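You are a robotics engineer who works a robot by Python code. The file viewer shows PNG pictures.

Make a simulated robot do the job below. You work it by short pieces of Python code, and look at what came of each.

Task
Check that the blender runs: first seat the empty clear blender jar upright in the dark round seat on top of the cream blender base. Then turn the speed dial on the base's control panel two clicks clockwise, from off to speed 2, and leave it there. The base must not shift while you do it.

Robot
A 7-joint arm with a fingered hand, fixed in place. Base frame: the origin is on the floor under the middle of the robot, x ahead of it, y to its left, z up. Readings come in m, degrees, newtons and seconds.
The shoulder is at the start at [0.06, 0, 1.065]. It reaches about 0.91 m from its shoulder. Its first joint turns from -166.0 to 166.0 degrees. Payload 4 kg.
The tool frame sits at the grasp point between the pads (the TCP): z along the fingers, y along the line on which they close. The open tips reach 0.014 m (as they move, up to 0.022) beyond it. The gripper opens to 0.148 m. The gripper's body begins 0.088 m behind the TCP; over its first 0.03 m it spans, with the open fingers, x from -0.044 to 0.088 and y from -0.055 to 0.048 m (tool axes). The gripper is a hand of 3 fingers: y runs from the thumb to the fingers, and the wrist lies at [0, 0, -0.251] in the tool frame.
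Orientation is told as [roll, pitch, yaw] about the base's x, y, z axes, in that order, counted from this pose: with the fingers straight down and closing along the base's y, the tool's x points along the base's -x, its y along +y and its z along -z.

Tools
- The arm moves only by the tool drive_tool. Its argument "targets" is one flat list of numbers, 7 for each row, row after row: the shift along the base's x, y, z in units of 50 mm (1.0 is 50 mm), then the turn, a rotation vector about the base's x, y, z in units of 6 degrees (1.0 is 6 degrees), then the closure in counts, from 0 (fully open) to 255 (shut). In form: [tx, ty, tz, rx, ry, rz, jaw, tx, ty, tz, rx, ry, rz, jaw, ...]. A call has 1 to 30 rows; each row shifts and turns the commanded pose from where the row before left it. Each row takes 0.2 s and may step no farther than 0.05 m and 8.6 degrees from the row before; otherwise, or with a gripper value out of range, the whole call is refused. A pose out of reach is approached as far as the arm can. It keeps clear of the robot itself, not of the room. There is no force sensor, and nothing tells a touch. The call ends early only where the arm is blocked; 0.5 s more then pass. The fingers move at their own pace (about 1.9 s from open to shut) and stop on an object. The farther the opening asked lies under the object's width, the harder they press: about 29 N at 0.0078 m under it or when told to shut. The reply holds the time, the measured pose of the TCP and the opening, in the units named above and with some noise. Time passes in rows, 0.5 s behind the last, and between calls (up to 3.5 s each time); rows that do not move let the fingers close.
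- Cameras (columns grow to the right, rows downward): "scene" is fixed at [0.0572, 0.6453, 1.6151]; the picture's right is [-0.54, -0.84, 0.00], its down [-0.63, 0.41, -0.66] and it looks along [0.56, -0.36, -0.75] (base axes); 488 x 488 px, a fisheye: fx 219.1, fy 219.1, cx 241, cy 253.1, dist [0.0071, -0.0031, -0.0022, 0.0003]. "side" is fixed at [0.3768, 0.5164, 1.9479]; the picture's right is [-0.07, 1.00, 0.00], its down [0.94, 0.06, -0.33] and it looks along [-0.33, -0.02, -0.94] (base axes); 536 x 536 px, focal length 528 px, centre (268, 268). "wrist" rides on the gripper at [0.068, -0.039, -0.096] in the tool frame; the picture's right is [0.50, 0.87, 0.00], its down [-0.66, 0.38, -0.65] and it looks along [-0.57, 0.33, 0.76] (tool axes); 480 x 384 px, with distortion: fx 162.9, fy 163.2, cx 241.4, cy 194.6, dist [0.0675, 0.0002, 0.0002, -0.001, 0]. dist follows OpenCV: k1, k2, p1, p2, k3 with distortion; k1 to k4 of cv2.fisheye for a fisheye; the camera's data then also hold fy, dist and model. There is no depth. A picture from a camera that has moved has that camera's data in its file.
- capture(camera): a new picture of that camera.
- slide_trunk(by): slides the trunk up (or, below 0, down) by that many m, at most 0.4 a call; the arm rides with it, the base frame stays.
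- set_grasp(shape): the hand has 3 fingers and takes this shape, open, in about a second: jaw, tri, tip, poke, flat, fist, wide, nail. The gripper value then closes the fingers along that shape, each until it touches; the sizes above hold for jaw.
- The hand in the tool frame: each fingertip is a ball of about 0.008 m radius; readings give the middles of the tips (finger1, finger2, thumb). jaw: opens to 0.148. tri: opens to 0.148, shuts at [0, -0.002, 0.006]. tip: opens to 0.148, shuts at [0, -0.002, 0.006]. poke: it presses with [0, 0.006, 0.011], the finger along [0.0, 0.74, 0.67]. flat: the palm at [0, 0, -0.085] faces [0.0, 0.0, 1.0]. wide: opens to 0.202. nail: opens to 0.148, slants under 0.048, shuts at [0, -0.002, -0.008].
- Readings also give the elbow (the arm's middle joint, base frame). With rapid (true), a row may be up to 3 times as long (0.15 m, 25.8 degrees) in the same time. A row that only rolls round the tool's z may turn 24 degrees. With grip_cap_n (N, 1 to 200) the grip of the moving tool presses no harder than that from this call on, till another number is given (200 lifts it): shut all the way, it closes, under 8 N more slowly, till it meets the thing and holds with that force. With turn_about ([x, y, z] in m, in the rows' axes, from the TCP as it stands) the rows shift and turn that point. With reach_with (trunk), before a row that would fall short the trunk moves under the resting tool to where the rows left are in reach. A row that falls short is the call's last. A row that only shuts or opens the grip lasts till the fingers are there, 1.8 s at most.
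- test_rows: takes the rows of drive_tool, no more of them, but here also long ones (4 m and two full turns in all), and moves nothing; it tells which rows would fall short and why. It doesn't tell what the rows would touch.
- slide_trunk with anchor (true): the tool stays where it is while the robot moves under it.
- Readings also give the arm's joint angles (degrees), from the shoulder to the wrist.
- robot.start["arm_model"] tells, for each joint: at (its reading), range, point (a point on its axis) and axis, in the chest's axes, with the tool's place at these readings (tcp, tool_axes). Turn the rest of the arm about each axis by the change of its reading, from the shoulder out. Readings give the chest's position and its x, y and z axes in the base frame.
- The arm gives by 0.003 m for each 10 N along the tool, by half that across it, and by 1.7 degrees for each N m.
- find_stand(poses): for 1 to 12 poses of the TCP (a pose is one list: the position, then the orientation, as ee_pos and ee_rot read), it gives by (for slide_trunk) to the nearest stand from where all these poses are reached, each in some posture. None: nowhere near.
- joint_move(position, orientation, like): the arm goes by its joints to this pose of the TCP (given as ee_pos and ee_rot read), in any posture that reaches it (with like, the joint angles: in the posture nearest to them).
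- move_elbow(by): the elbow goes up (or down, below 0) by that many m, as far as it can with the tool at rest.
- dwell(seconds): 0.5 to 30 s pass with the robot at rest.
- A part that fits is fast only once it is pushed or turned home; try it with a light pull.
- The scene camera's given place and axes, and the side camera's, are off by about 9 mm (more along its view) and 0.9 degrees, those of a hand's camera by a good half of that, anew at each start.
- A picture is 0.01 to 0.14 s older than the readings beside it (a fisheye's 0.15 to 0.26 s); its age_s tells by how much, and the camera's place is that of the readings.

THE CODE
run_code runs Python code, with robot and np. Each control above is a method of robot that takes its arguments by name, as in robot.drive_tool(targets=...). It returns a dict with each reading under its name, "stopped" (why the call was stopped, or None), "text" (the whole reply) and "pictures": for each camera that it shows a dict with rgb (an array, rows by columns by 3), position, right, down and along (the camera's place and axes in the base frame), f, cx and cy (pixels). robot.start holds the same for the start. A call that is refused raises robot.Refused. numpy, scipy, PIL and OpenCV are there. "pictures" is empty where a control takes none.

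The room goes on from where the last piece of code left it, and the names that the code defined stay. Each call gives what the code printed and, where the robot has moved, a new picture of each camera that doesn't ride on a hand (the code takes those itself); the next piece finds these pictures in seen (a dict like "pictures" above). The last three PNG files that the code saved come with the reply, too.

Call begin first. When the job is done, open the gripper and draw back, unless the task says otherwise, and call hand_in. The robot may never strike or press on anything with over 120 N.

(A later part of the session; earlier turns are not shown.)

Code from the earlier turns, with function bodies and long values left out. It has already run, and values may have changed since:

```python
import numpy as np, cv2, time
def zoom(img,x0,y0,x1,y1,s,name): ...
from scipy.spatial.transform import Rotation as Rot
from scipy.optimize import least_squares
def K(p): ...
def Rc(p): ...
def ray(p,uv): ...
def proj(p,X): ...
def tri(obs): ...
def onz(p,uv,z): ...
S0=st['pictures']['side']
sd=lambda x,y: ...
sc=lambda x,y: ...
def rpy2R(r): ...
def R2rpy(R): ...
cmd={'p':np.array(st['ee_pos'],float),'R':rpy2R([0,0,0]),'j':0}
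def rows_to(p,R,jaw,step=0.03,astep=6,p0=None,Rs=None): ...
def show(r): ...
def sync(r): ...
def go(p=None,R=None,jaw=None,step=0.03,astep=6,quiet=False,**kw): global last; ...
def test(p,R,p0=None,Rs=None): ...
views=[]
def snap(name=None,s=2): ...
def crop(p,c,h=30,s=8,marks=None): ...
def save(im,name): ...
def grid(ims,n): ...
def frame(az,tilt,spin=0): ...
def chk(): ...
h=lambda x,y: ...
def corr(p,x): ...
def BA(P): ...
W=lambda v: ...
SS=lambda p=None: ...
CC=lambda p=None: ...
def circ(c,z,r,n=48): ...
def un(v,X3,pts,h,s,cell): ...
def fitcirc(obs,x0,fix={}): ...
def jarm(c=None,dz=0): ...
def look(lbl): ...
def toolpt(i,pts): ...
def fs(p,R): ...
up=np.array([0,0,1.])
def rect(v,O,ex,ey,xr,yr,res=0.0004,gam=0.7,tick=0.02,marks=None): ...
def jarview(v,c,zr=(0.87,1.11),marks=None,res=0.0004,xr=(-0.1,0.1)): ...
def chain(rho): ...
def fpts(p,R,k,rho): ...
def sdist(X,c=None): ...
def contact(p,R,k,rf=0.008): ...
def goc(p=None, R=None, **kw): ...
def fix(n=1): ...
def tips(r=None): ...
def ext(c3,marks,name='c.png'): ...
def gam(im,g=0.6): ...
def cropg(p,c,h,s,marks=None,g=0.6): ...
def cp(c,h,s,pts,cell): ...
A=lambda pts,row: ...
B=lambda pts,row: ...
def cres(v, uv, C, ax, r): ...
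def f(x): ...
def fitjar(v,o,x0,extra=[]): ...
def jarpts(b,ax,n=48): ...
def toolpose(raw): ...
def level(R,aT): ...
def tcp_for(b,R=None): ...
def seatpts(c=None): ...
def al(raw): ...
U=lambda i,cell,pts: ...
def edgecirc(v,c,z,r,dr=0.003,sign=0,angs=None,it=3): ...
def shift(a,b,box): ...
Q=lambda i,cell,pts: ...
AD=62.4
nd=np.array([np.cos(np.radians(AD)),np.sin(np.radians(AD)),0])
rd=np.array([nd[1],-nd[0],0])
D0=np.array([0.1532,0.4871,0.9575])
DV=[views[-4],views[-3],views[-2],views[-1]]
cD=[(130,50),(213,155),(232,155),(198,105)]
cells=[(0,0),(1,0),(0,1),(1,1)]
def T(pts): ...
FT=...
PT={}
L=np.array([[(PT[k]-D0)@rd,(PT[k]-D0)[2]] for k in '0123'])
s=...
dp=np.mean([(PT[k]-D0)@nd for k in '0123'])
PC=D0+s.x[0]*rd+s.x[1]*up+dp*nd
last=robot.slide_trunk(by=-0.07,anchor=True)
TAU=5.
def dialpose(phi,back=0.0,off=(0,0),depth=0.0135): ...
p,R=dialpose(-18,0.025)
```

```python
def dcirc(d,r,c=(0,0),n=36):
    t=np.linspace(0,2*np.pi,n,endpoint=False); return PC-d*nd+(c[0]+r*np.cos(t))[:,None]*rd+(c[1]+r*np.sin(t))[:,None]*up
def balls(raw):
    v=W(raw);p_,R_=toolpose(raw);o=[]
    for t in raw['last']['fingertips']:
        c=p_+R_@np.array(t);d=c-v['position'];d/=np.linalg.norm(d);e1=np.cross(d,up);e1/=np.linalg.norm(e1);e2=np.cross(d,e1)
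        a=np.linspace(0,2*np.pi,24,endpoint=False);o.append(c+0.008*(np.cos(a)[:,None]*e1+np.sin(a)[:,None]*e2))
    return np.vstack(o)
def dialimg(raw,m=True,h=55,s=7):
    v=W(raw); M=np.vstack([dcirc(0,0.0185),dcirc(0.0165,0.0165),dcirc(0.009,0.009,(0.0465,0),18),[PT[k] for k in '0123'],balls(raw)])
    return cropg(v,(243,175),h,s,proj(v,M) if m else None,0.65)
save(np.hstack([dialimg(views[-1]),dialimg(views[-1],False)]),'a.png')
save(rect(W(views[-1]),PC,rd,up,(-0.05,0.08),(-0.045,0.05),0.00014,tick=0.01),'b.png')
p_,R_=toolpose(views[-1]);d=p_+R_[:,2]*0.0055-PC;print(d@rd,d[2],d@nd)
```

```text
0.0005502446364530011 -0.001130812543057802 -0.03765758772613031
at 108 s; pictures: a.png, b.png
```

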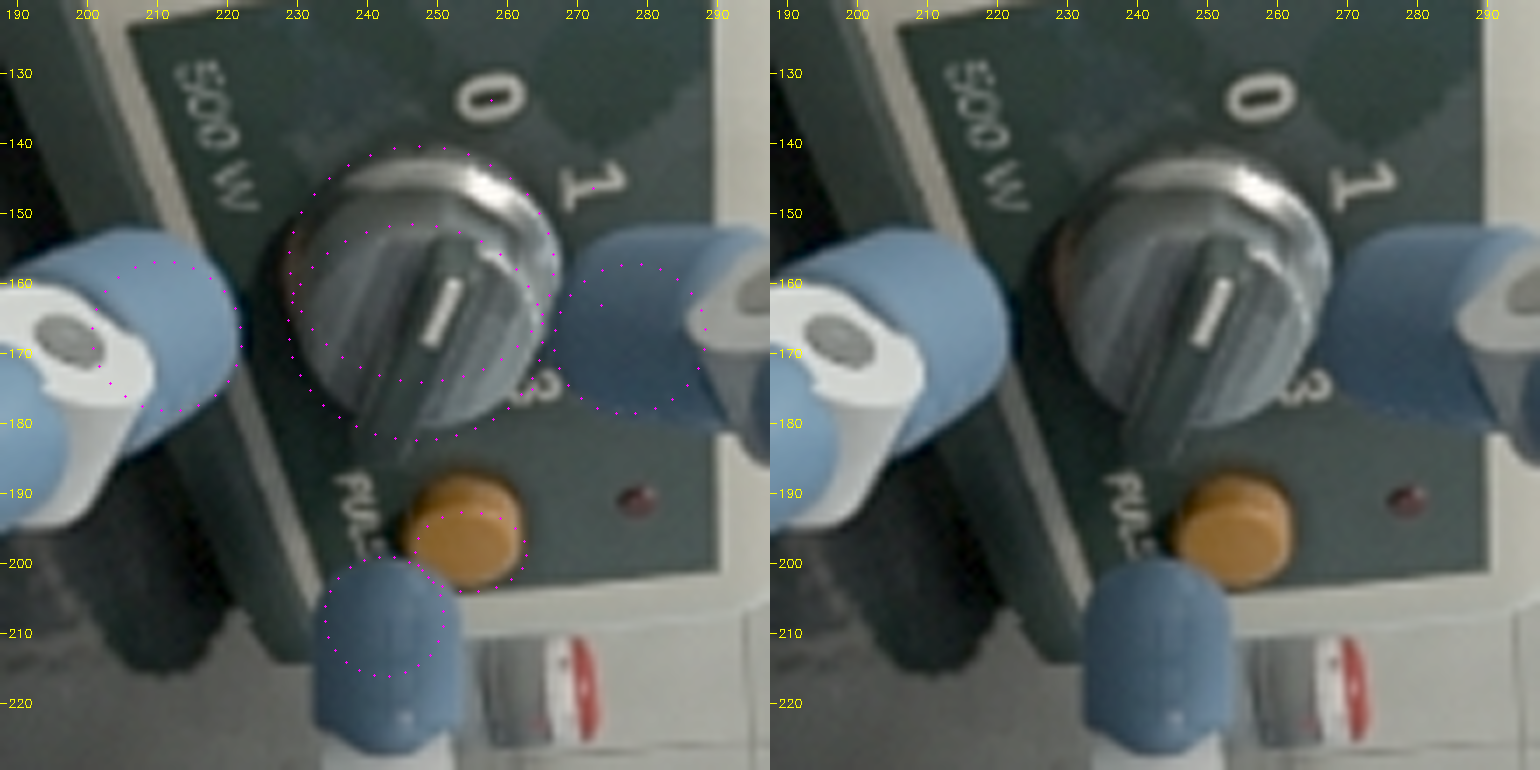

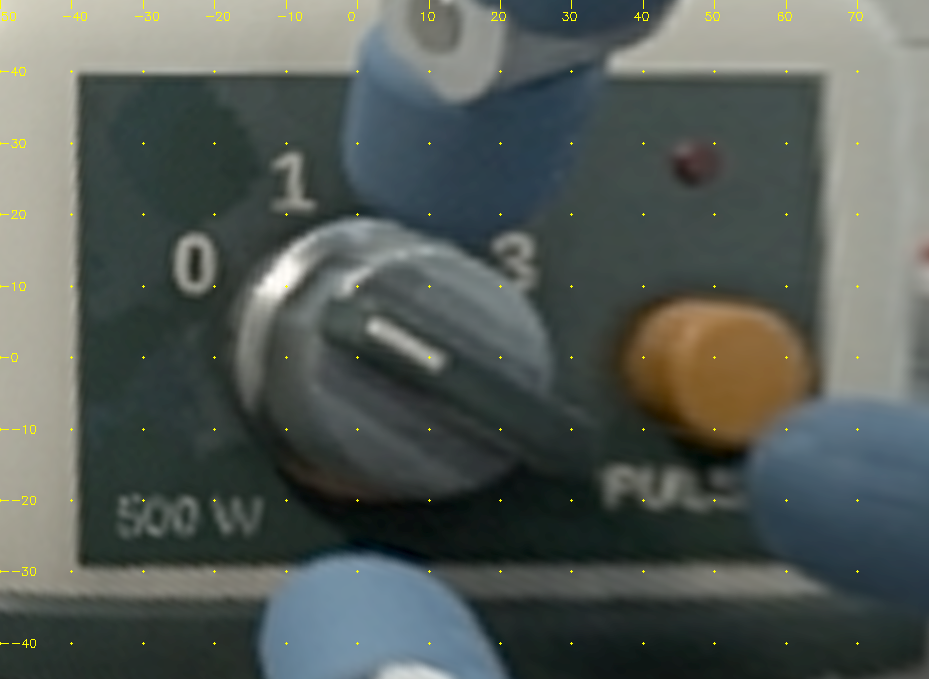

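```python
TAU=4.
def avgpose(n=6):
    L=[toolpose(robot.capture(camera='wrist')['pictures']['wrist']) for _ in range(n)]
    return np.mean([l[0] for l in L],0),Rot.from_matrix([l[1] for l in L]).mean().as_matrix(),np.std([l[0] for l in L],0)
def rel():
    p_,R_,sg=avgpose();d=p_+R_[:,2]*0.0055-PC
    print('   tips centre (right,up,in) mm',np.round([d@rd*1000,d[2]*1000,d@nd*1000],1),'sd',np.round(sg*1000,1)); return p_,R_
def syncavg():
    cmd['p'],cmd['R']=rel()
DEP=0.012
syncavg()
go(*dialpose(-18,0.015,depth=DEP),step=0.004,quiet=True);syncavg()
go(*dialpose(-18,0.005,depth=DEP),step=0.003,quiet=True);rel();tips();snap()
save(np.hstack([dialimg(views[-1]),dialimg(views[-1],False)]),'a.png')
```

```text
tips centre (right,up,in) mm [  0.6  -1.1 -37.7] sd [0. 0. 0.]
   tips centre (right,up,in) mm [ -0.8   1.2 -25.6] sd [0. 0. 0.]
   tips centre (right,up,in) mm [  3.2  -1.3 -18.6] sd [0. 0. 0.]
   rho [28.9 28.8 29. ] z [5.8 6.4 6.5] gap 0.0409
at 110 s; pictures: scene, side, a.png
```

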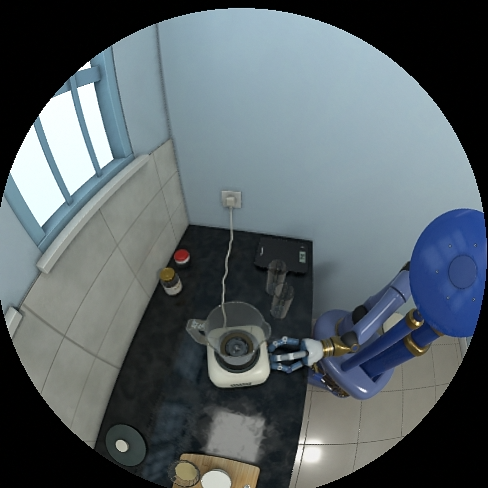

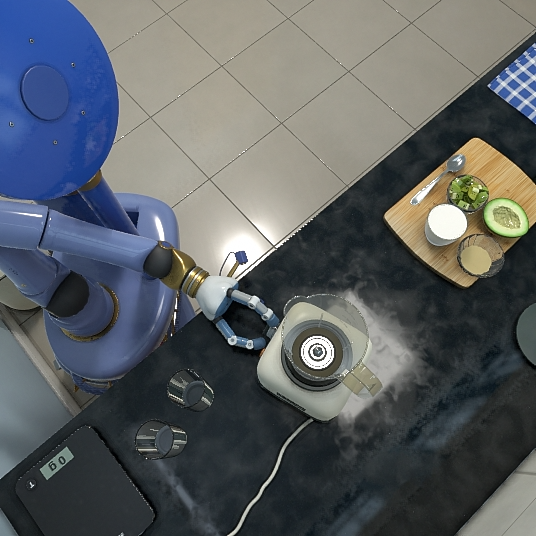

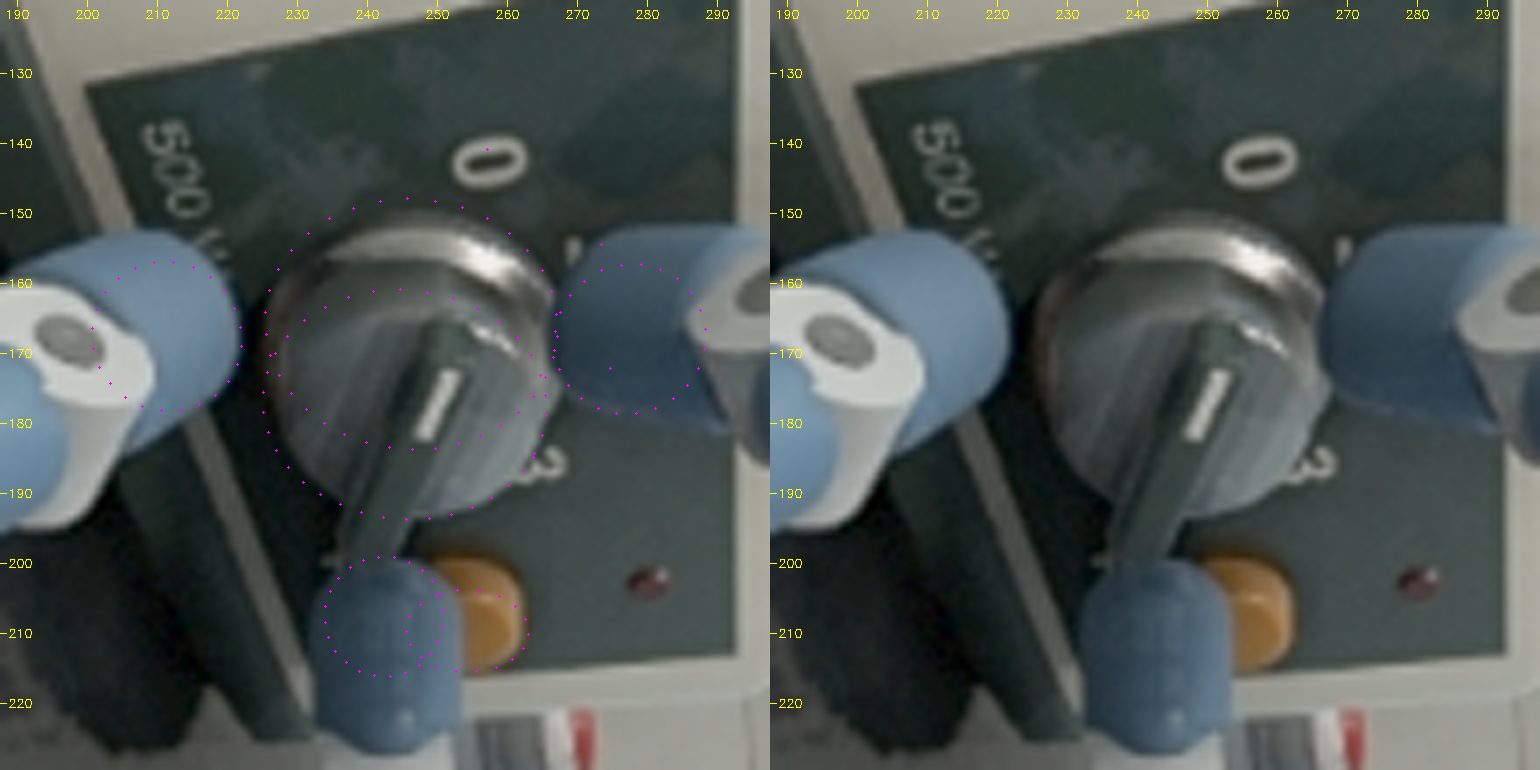

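```python
def rectg(v,O,xr,yr,res=0.0002):
    xs=np.arange(xr[0],xr[1],res);ys=np.arange(yr[1],yr[0],-res)
    X=O+xs[None,:,None]*rd+ys[:,None,None]*up
    uv=proj(v,X.reshape(-1,3)).reshape(len(ys),len(xs),2).astype(np.float32)
    return cv2.remap(np.sqrt(v['rgb'].astype(np.float32).mean(2)),uv[...,0],uv[...,1],cv2.INTER_CUBIC)
FP={'TL':(-0.039,0.0398),'BL':(-0.039,-0.029),'TR':(0.0657,0.0395),'BR':(0.0655,-0.0287),'0':(-0.0235,0.0135),'500':(-0.027,-0.0225),'1':(-0.009,0.025),'2':(0.0083,0.025),'3':(0.0225,0.0135)}
vref=W(DV[3])
def locate(raw,verbose=True):
    v=W(raw);dx=np.zeros(3)
    for it in range(2):
        vv=dict(v);vv['position']=v['position']+dx;ob=[]
        for k,(a,b) in FP.items():
            O=PC+a*rd+b*up;hw=0.005
            t=rectg(vref,O,(-hw,hw),(-hw,hw));im=rectg(vv,O,(-hw-0.005,hw+0.005),(-hw-0.005,hw+0.005))
            m=cv2.matchTemplate(im,t,cv2.TM_CCOEFF_NORMED);_,mx,_,(x,y)=cv2.minMaxLoc(m)
            if mx>0.85: ob.append((k,O,proj(vv,O+(x*0.0002-0.005)*rd-(y*0.0002-0.005)*up)))
        def f(d):
            w=dict(v);w['position']=v['position']+d
            return np.concatenate([proj(w,O)-uv for k,O,uv in ob])
        s=least_squares(f,dx,loss='soft_l1',f_scale=0.4,x_scale=0.001);dx=s.x
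    p_,R_=toolpose(raw);p_=p_+dx;d=p_+R_[:,2]*0.0055-PC
    if verbose: print('   seen tips centre (right,up,in) mm',np.round([d@rd*1000,d[2]*1000,d@nd*1000],1),'reading off',np.round(dx*1000,1),[o[0] for o in ob],'rms',np.sqrt(np.mean(s.fun**2)).round(2))
    raw['dx']=dx
    return p_,R_
for x in views[-6:]: locate(x)
```

```text
seen tips centre (right,up,in) mm [  4.7 197.2 -47.8] reading off [ 0.2  0.6 -1.4] ['TR', 'BR', '0', '1', '2', '3'] rms 0.24
   seen tips centre (right,up,in) mm [ -0.1  70.7 -81.3] reading off [-1.3 -0.4  0.3] ['BL', 'TR', 'BR', '0', '500', '1', '2', '3'] rms 0.09
   seen tips centre (right,up,in) mm [ -1.4  25.3 -61.1] reading off [-1.2  0.5  0.5] ['BL', 'TR', 'BR', '0', '500', '1', '2', '3'] rms 0.09
   seen tips centre (right,up,in) mm [ 58.9  26.4 -61.1] reading off [0. 0. 0.] ['TL', 'BL', 'TR', 'BR', '0', '500', '1', '2', '3'] rms 0.0
   seen tips centre (right,up,in) mm [  0.1  -1.1 -38.1] reading off [-0.6 -0.2  0. ] ['BL', 'TR', '0', '500', '1'] rms 0.27
   seen tips centre (right,up,in) mm [  1.   -1.1 -19.1] reading off [-2.2  0.6  0.2] ['BL', 'TR', '0', '500'] rms 0.31
at 110 s; pictures: none, as the robot has not moved
```

```python
cmd['p'],cmd['R']=locate(views[-1])
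go(*dialpose(-18,0.0,off=(-0.0003,0),depth=DEP),step=0.002,quiet=True);tips();snap();locate(views[-1])
save(np.hstack([dialimg(views[-1]),dialimg(views[-1],False)]),'a.png')
s=SS(robot.capture(camera='side')['pictures']['side']);c=CC(robot.capture(camera='scene')['pictures']['scene'])
save(np.hstack([crop(s,proj(s,PC-0.03*nd),50,7),crop(c,proj(c,PC-0.03*nd),35,10)]),'b.png')
```

```text
seen tips centre (right,up,in) mm [  1.   -1.1 -19.1] reading off [-2.2  0.6  0.2] ['BL', 'TR', '0', '500'] rms 0.31
   rho [28.9 28.8 29. ] z [5.8 6.4 6.5] gap 0.0412
   seen tips centre (right,up,in) mm [ -0.5   0.  -12. ] reading off [ 0.7 -0.3 -0.6] ['BL', 'TR', 'BR', '0'] rms 0.35
at 111 s; pictures: scene, side, a.png, b.png
```

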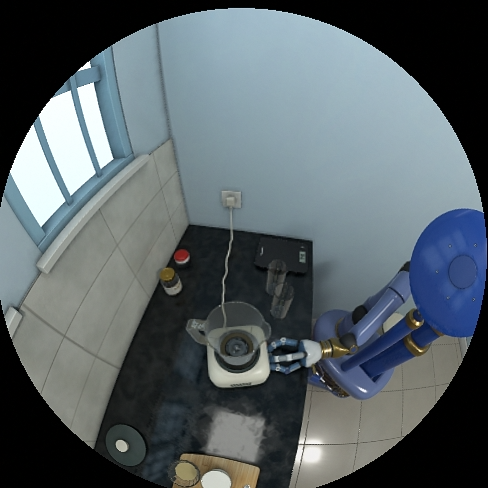

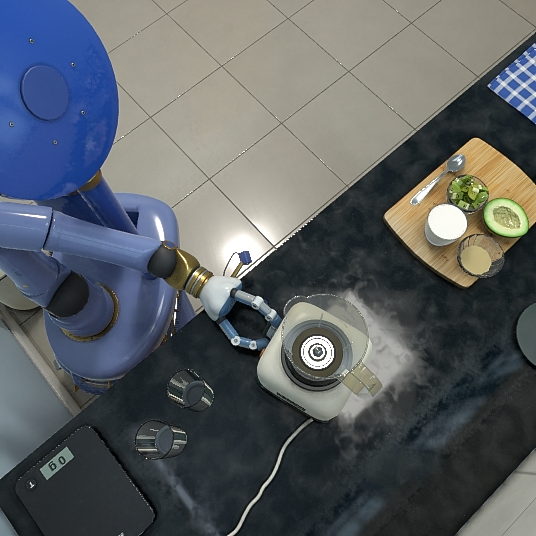

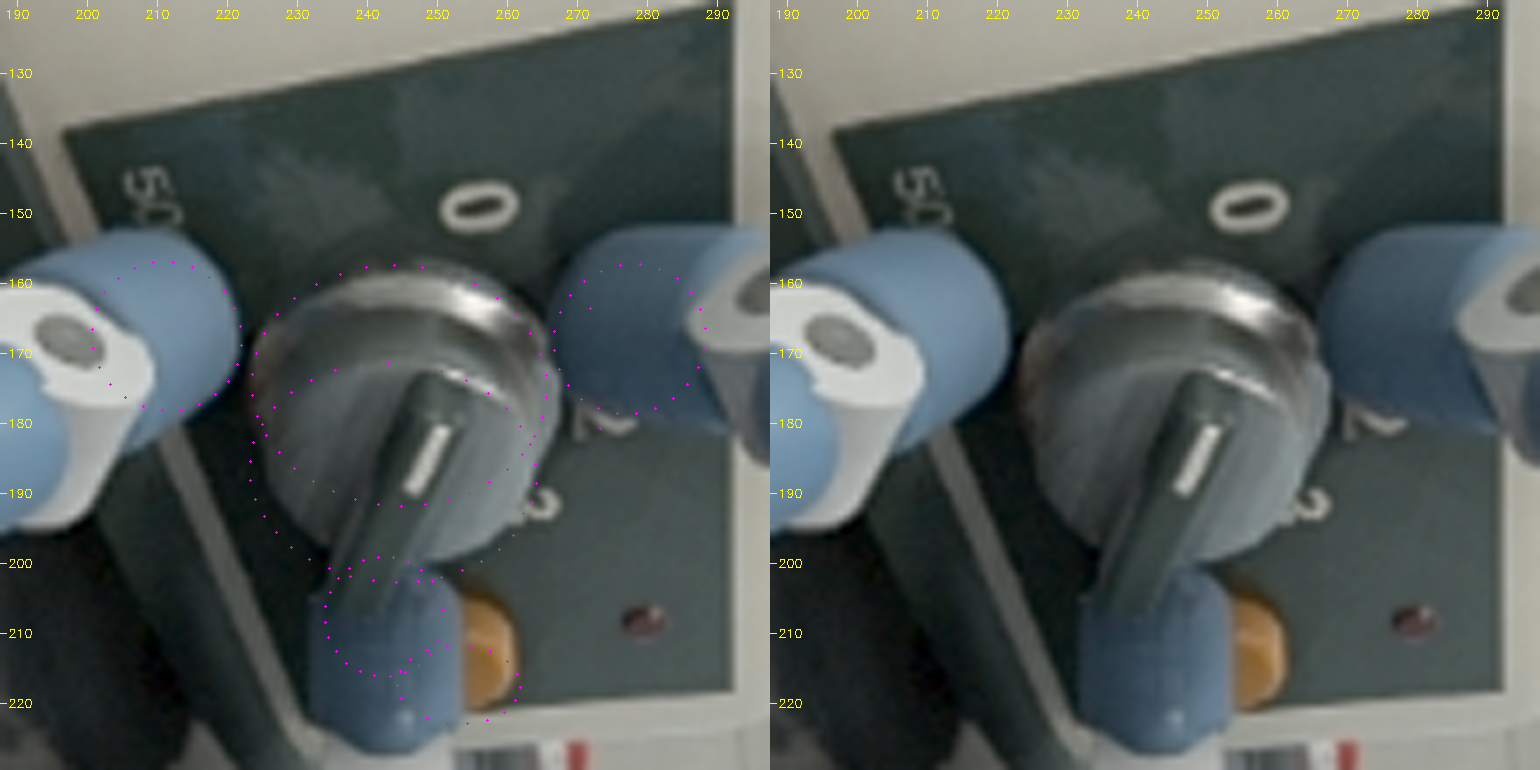

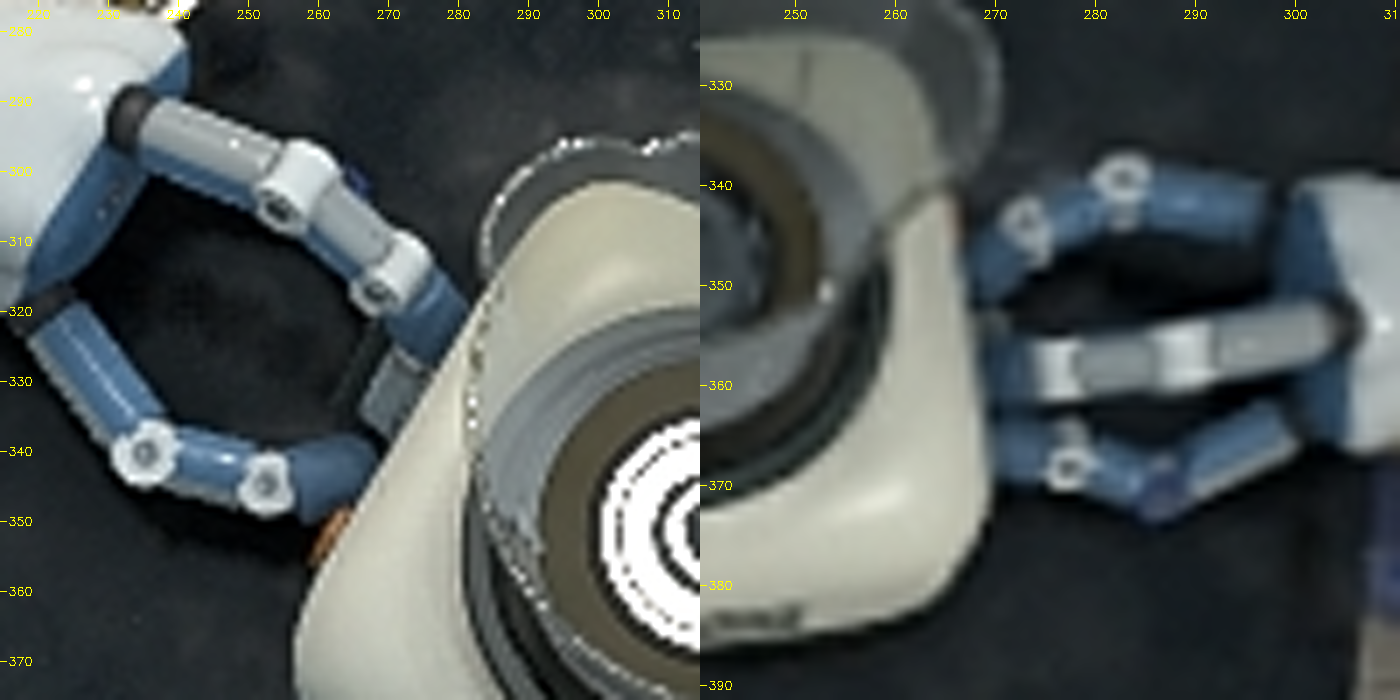

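```python
go(jaw=220,quiet=True,grip_cap_n=7);last=robot.dwell(seconds=1);tips();snap();locate(views[-1]);i1=dialimg(views[-1],False)
def turn(a,b,stepdeg=3,**kw):
    global last
    n=int(np.ceil(abs(b-a)/stepdeg));rows=[];p0,Rs=cmd['p'],cmd['R']
    for ph in np.linspace(a,b,n+1)[1:]:
        p,R=dialpose(ph,**kw);rows+=rows_to(p,R,cmd['j'],0.01,8,p0,Rs);p0,Rs=p,R
    last=robot.drive_tool(targets=[float(x) for r in rows for x in r]);cmd['p'],cmd['R']=p0,Rs
    if last['stopped']: print('STOPPED',last['text'])
    chk();tips()
KW=dict(off=(-0.0003,0),depth=DEP)
turn(-18,-6,**KW);snap();locate(views[-1])
def panelimg(raw,d=0.0255):
    v=W(raw);v['position']=v['position']+raw.get('dx',0)
    M=np.vstack([PC-d*nd+r*(np.sin(np.radians(a))*rd+np.cos(np.radians(a))*up) for a in (-60,-20,20,60) for r in (0,0.018,0.02,0.022,0.024)])
    return rect(v,PC-d*nd,rd,up,(-0.045,0.045),(-0.04,0.04),0.00014,tick=0.01,marks=M)
save(np.hstack([i1,dialimg(views[-1],False)]),'a.png')
save(np.hstack([panelimg(x) for x in views[-2:]]),'b.png')
```

```text
rho [22.7 21.8 22.3] z [5.  5.3 4.4] gap 0.0332
   seen tips centre (right,up,in) mm [ -0.7   0.4 -12.4] reading off [ 0.1 -0.6 -0.3] ['BL', 'TR', 'BR', '0', '500'] rms 0.39
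   err mm [-0.2  0.9  1.8] deg [-0.  -0.4 -0.2]
   rho [22.7 21.8 22.3] z [4.8 5.3 4.4] gap 0.0332
   seen tips centre (right,up,in) mm [ -0.4   0.6 -12.2] reading off [ 0.1  0.  -0.1] ['BL', 'TR', '0'] rms 0.26
at 114 s; pictures: scene, side, a.png, b.png
```

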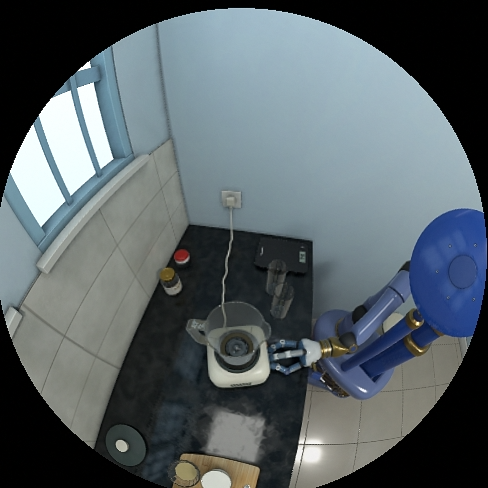

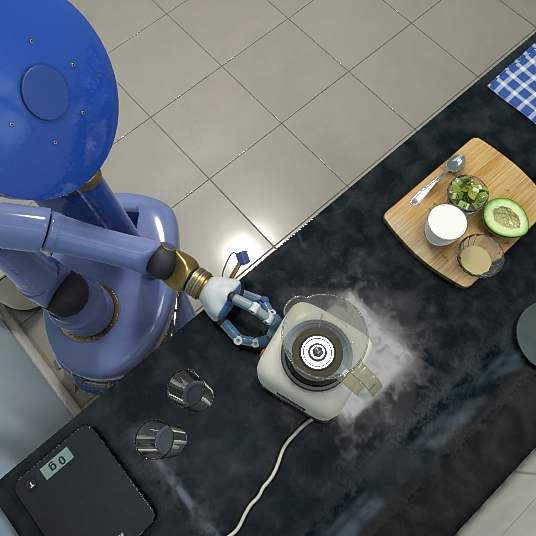

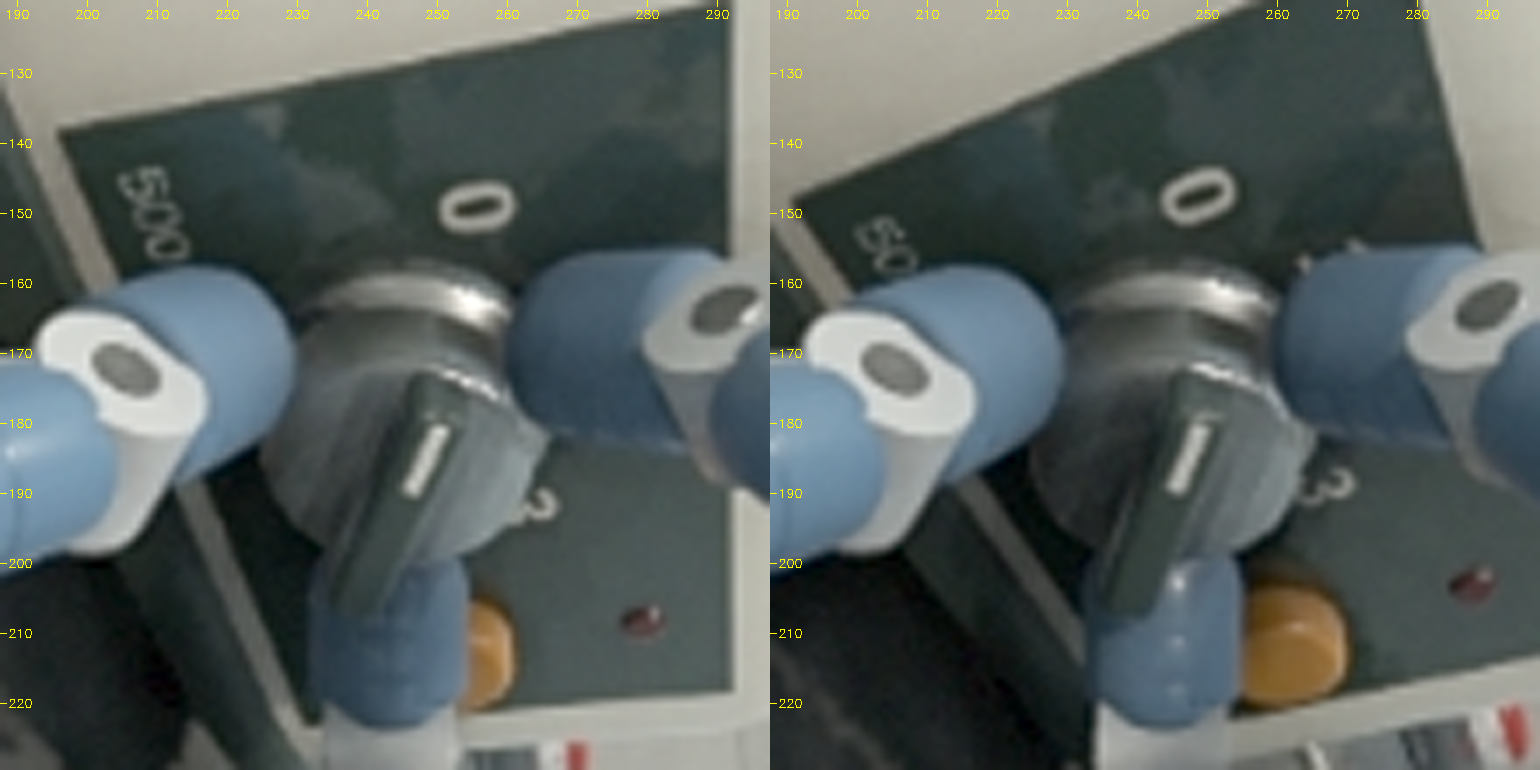

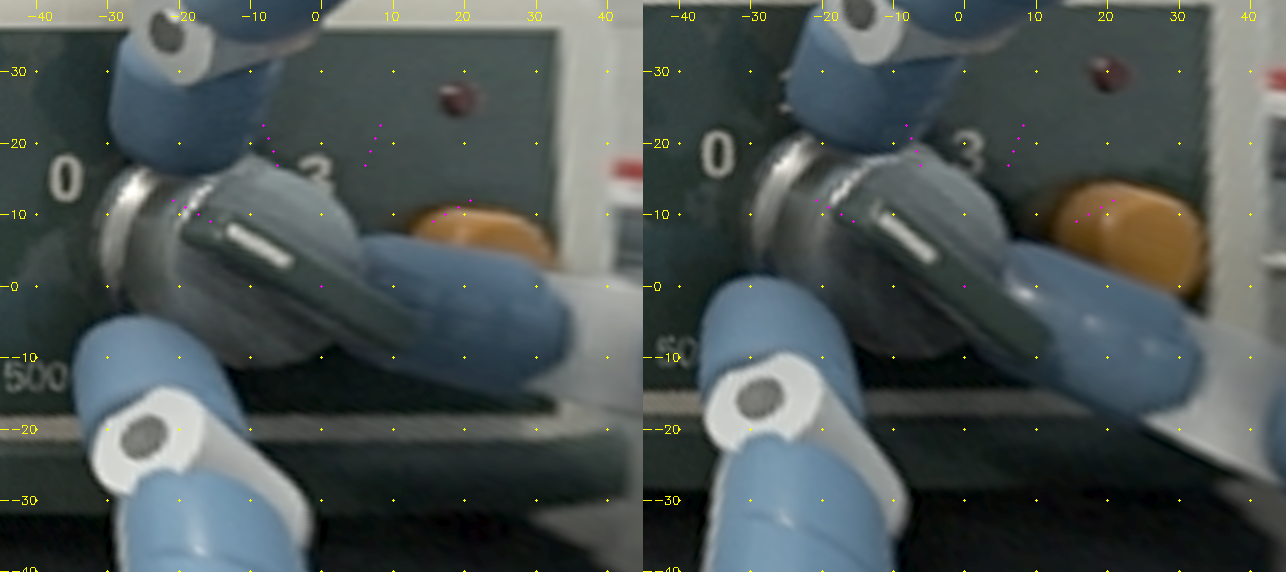

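```python
def ptr(raw,d=0.0255):
    v=W(raw);v['position']=v['position']+raw.get('dx',0)
    g=rectg(v,PC-d*nd,(-0.016,0.016),(-0.002,0.017))**2
    xs=np.arange(-0.016,0.016,0.0002)[:g.shape[1]];ys=np.arange(0.017,-0.002,-0.0002)[:g.shape[0]];X,Y=np.meshgrid(xs,ys)
    r=np.hypot(X,Y);g=np.where((r>0.003)&(r<0.0145),g,0);m=g>0.75*g.max()
    n,lab,stt,_=cv2.connectedComponentsWithStats(m.astype(np.uint8));m=lab==1+stt[1:,4].argmax()
    c=np.array([X[m].mean(),Y[m].mean()]);w,V=np.linalg.eigh(np.cov(X[m],Y[m]));a=V[:,1]*np.sign(V[:,1]@c)
    print('   pointer angle: centroid',np.degrees(np.arctan2(*c)).round(1),'axis',np.degrees(np.arctan2(*a)).round(1))
ptr(views[-2]);ptr(views[-1])
turn(-6,21,**KW);snap();locate(views[-1]);ptr(views[-1])
go(jaw=186,quiet=True);last=robot.dwell(seconds=0.5);tips();snap();locate(views[-1]);ptr(views[-1])
save(np.hstack([dialimg(x,False) for x in views[-2:]]),'a.png')
save(np.hstack([panelimg(x) for x in views[-2:]]),'b.png')
s=SS(robot.capture(camera='side')['pictures']['side']);print('base',shift(S0,s,(255,375,330,425)))
```

```text
pointer angle: centroid -57.3 axis -60.1
   pointer angle: centroid -49.7 axis -50.2
   err mm [-0.1 -0.1  0.7] deg [-0.   0.   0.1]
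   rho [22.7 21.8 22.3] z [4.8 5.3 4.4] gap 0.0328
   seen tips centre (right,up,in) mm [ -0.1   0.5 -12.5] reading off [ 0.  -1.6 -0.1] ['BR', '0', '1'] rms 0.06
   pointer angle: centroid -22.1 axis -20.8
   rho [27.1 27.5 27.7] z [6.5 6.  5.8] gap 0.0397
   seen tips centre (right,up,in) mm [ -1.5   1.5 -15.8] reading off [-2.5 -3.7  1. ] ['BL', 'BR', '0', '1'] rms 1.1
   pointer angle: centroid -20.9 axis -20.3
base [-0.01  0.16]
at 118 s; pictures: scene, side, a.png, b.png
```

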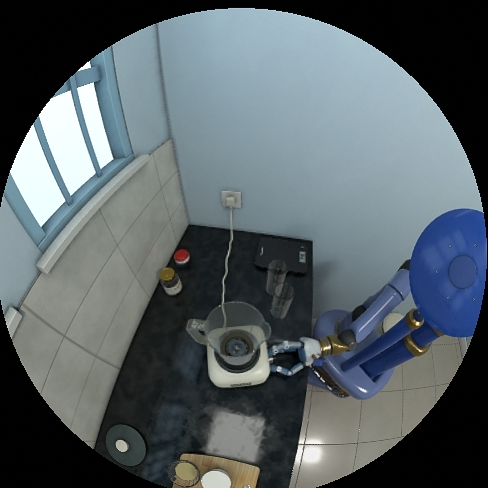

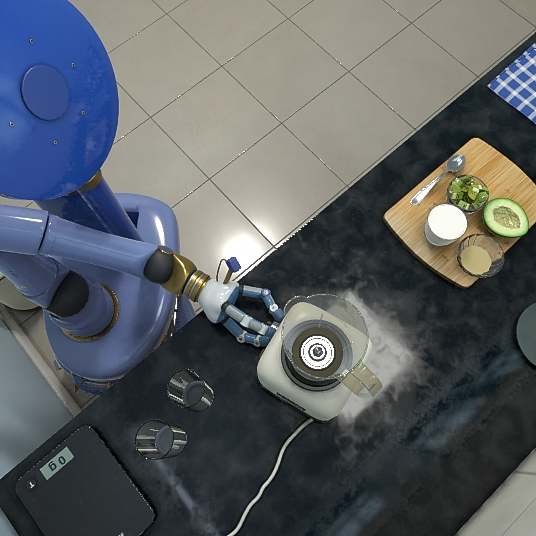

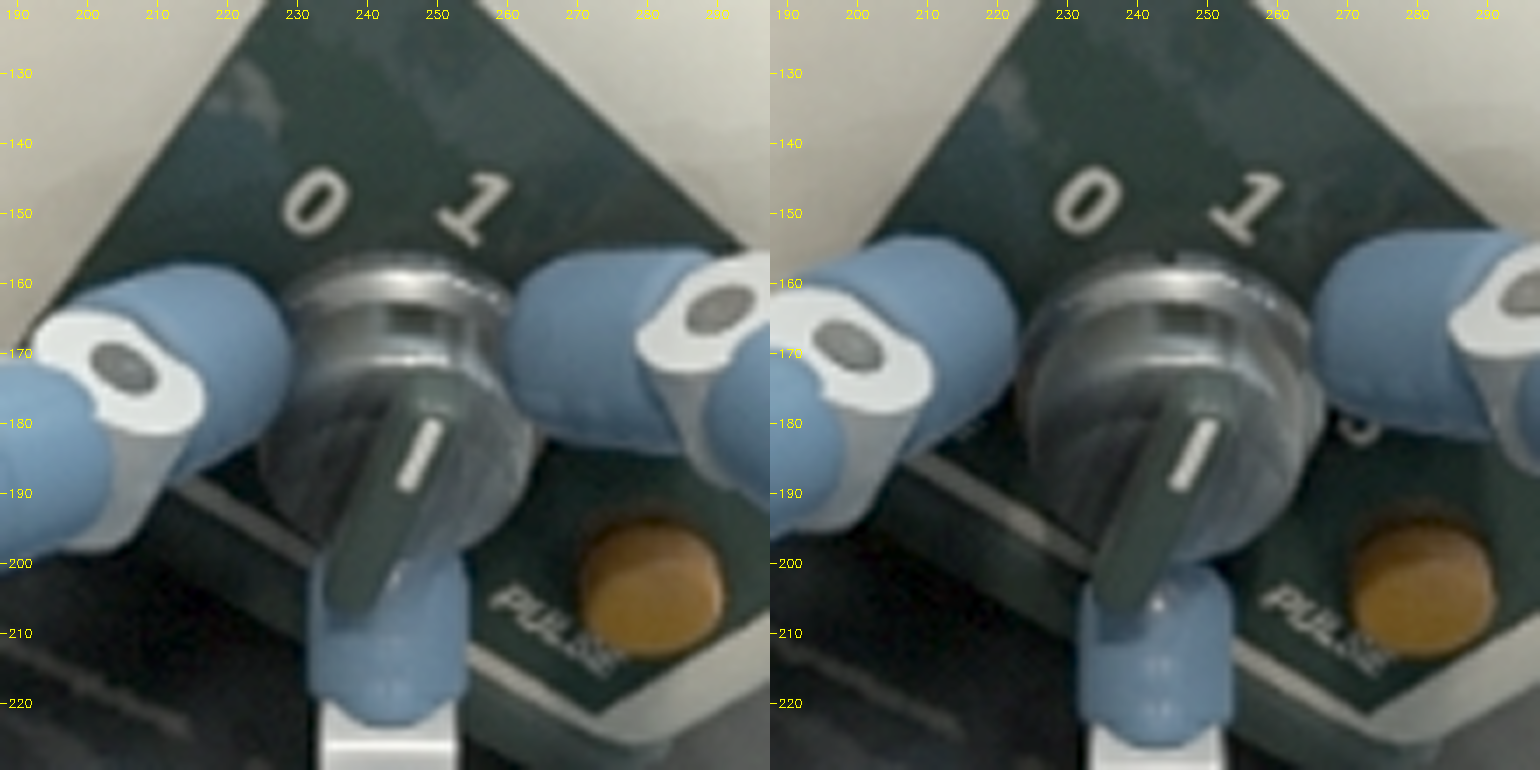

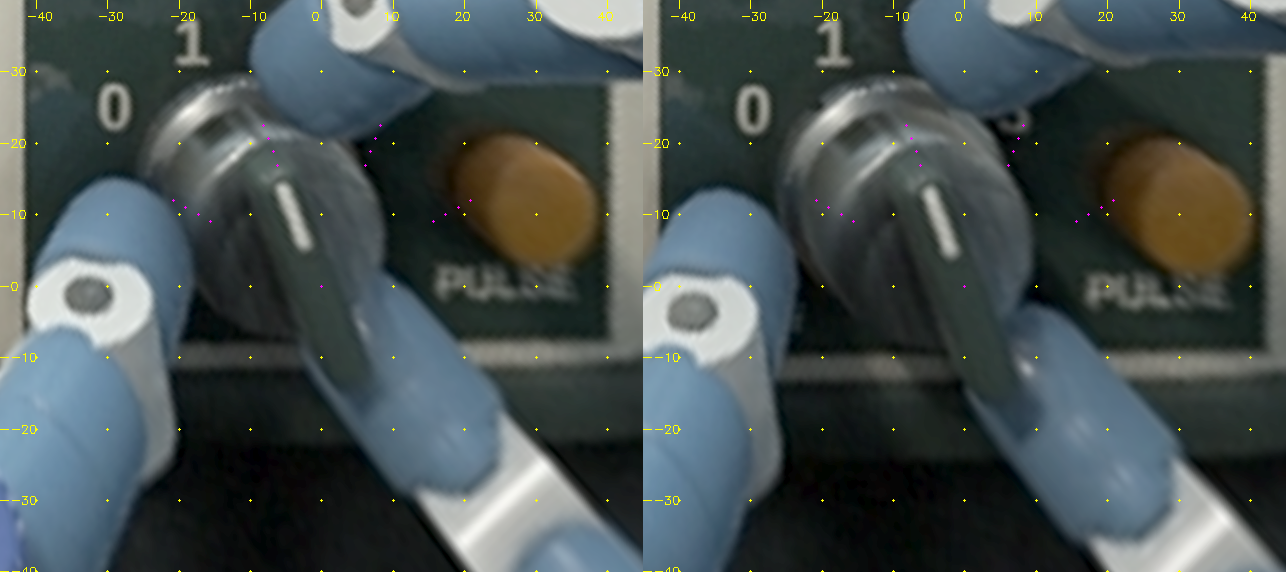

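```python
turn(21,-18,**KW);snap();locate(views[-1]);ptr(views[-1])
save(np.hstack([dialimg(views[-1],False),dialimg(views[-1],True)]),'a.png')
```

```text
err mm [-0.   0.2  0.6] deg [-0.  -0.6 -0.2]
   rho [27.1 27.5 27.7] z [6.5 6.  5.8] gap 0.04
   seen tips centre (right,up,in) mm [ -0.5   0.6 -11.9] reading off [ 0.6 -0.6  1.2] ['BL', 'TR', 'BR', '0'] rms 0.24
   pointer angle: centroid -18.2 axis -20.8
at 121 s; pictures: scene, side, a.png
```

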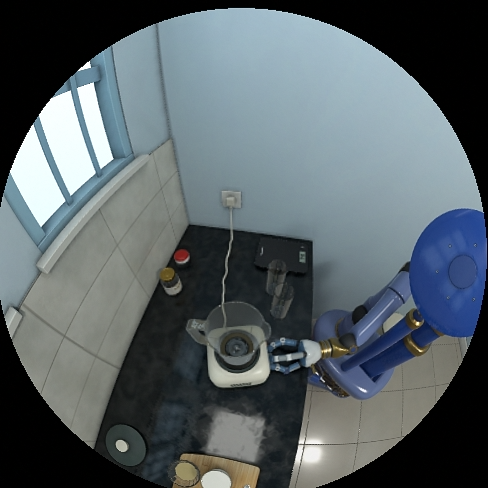

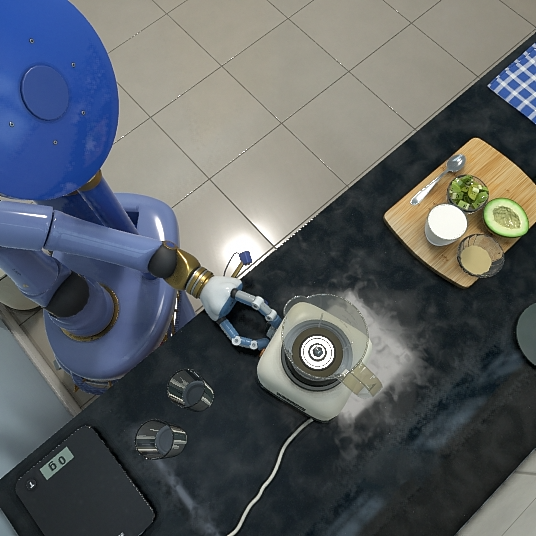

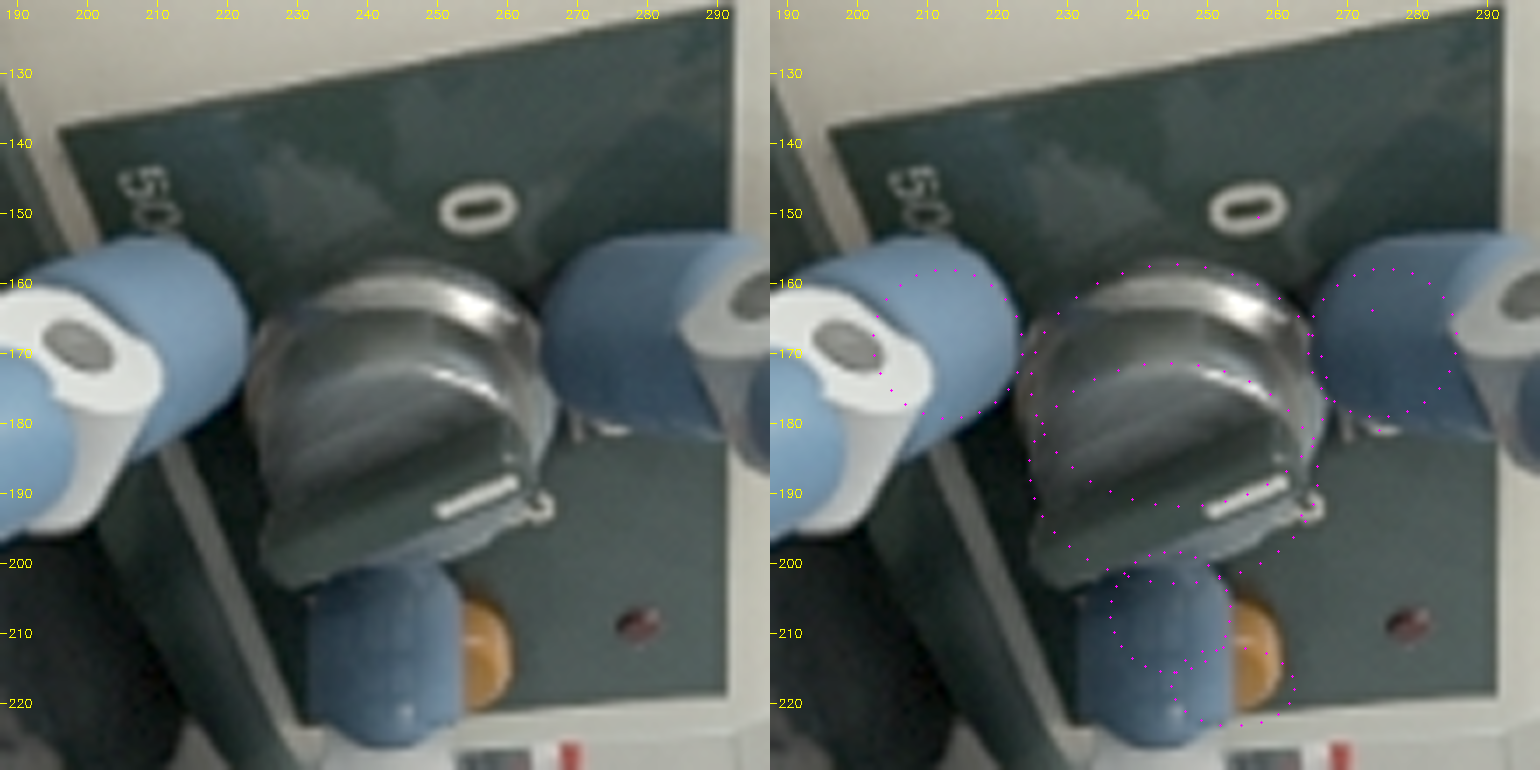

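```python
go(jaw=220,quiet=True,grip_cap_n=7);last=robot.dwell(seconds=1);tips()
turn(-18,22,**KW);snap();ptr(views[-1])
go(jaw=186,quiet=True);last=robot.dwell(seconds=0.5);tips();snap();ptr(views[-1])
save(np.hstack([dialimg(x,False) for x in views[-2:]]),'a.png')
save(np.hstack([panelimg(x) for x in views[-2:]]),'b.png')
s=SS(robot.capture(camera='side')['pictures']['side']);print('base',shift(S0,s,(255,375,330,425)))
```

```text
rho [23.5 20.9 22.2] z [5.9 5.2 4. ] gap 0.0296
   err mm [0.3 0.8 1.4] deg [-0.2 -0.4 -0.3]
   rho [22.3 20.9 22.2] z [6.2 5.2 4. ] gap 0.0301
   pointer angle: centroid 15.2 axis 20.0
   rho [28.1 26.6 26.5] z [5.  6.2 5.3] gap 0.0394
   pointer angle: centroid 22.4 axis 19.5
base [-0.01  0.16]
at 128 s; pictures: scene, side, a.png, b.png
```

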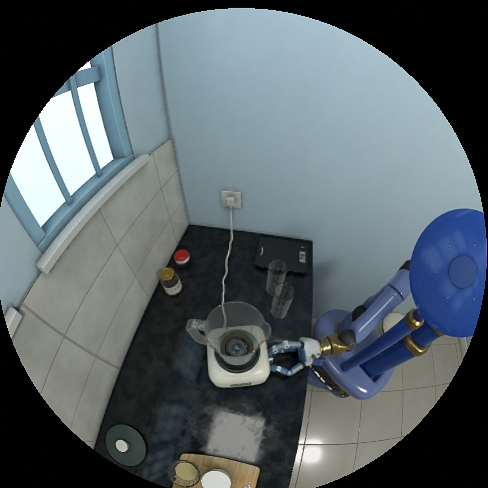

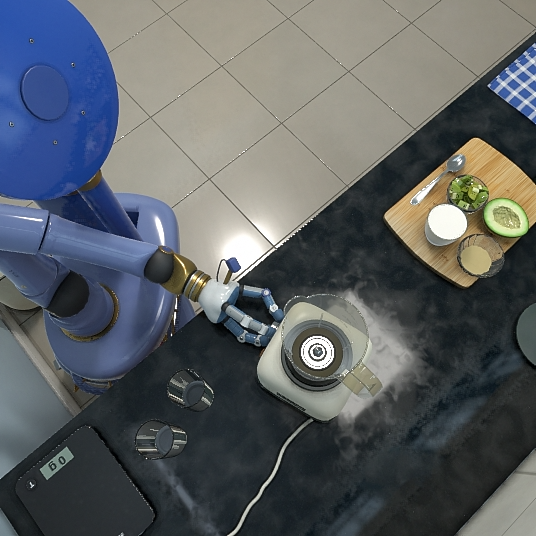

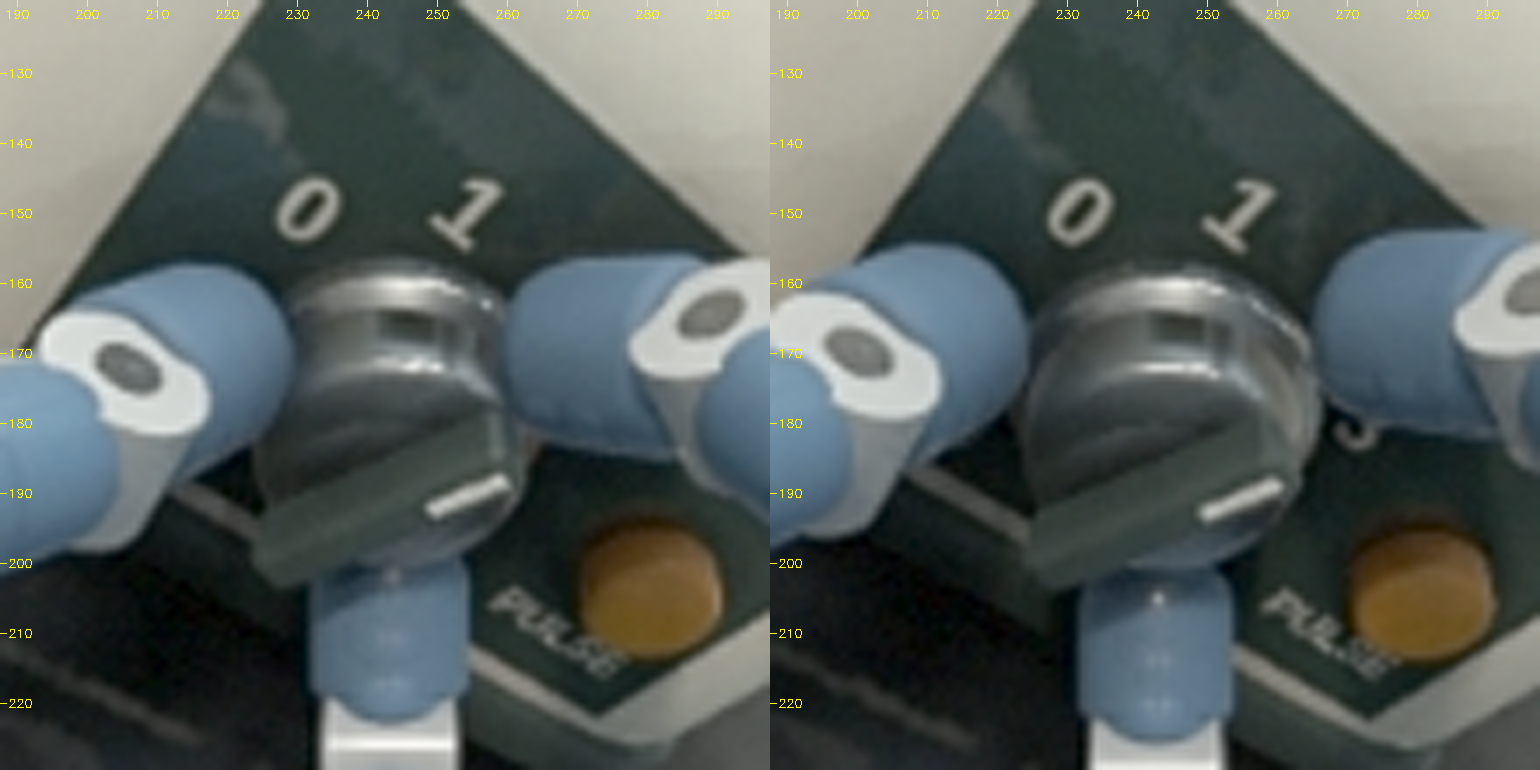

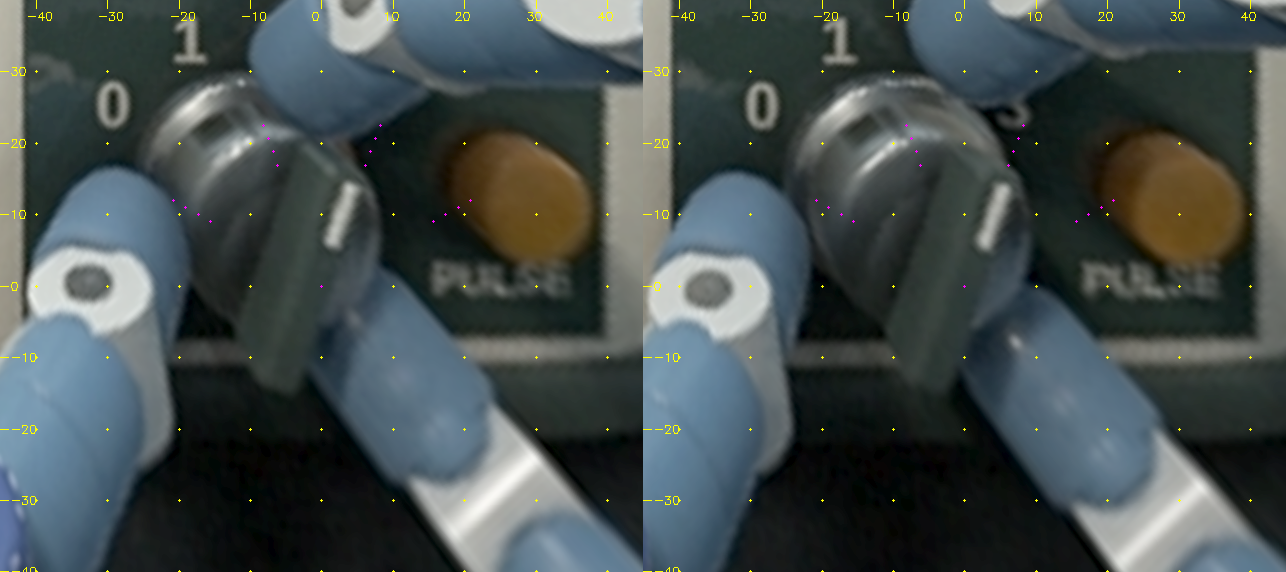

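```python
go(cmd['p']-0.032*nd,step=0.004,quiet=True);chk()
p,R=PC-0.07*nd+up*0.045+0.015*rd,frame(AD,82,-30)
test(p,R)
go(cmd['p']+up*0.03-0.008*nd,step=0.01,quiet=True)
go(p,R,step=0.01);chk()
go(jaw=0,quiet=True,grip_cap_n=200);last=robot.dwell(seconds=1);tips()
snap('a.png');locate(views[-1]);ptr(views[-1])
def pan(raw,d=0):
    v=W(raw);v['position']=v['position']+raw.get('dx',0);return rect(v,PC-d*nd,rd,up,(-0.045,0.07),(-0.04,0.045),0.00016,tick=0.01)
save(np.hstack([pan(DV[2]),pan(views[-1])]),'b.png')
v=W(views[-1]);v['position']=v['position']+views[-1]['dx']
M=jarpts(np.array([0.2125,0.5705,1.027]),up)
save(jarview(v,[0.2125,0.5705],(0.98,1.25),marks=M,res=0.0003),'c.png')
```

```text
err mm [-0.  -1.2  1.1] deg [-0.3 -0.4 -0.1]
every row is in reach
fingertips at the last pose, as now bent (base frame): [[0.147, 0.441, 1.027], [0.166, 0.425, 0.986], [0.123, 0.448, 0.986]]
t 132.8 pos [0.1422, 0.4327, 1.0018] rot [75.0, 58.6, -40.6] gap 0.0389 q [-59.7, -28.4, 26.9, 131.7, 81.0, -19.4, -5.0] stopped None
   err mm [ 0.1 -0.4  2. ] deg [-0.  -0.6 -0. ]
   rho [82.1 81.7 81.1] z [6.4 5.8 6.1] gap 0.1467
   seen tips centre (right,up,in) mm [ 15.5  45.6 -65.1] reading off [-1.1  0.1  0.8] ['BL', 'TR', 'BR', '0', '500', '1', '2', '3'] rms 0.05
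   pointer angle: centroid 17.7 axis 17.5
at 136 s; pictures: scene, side, a.png, b.png, c.png
```

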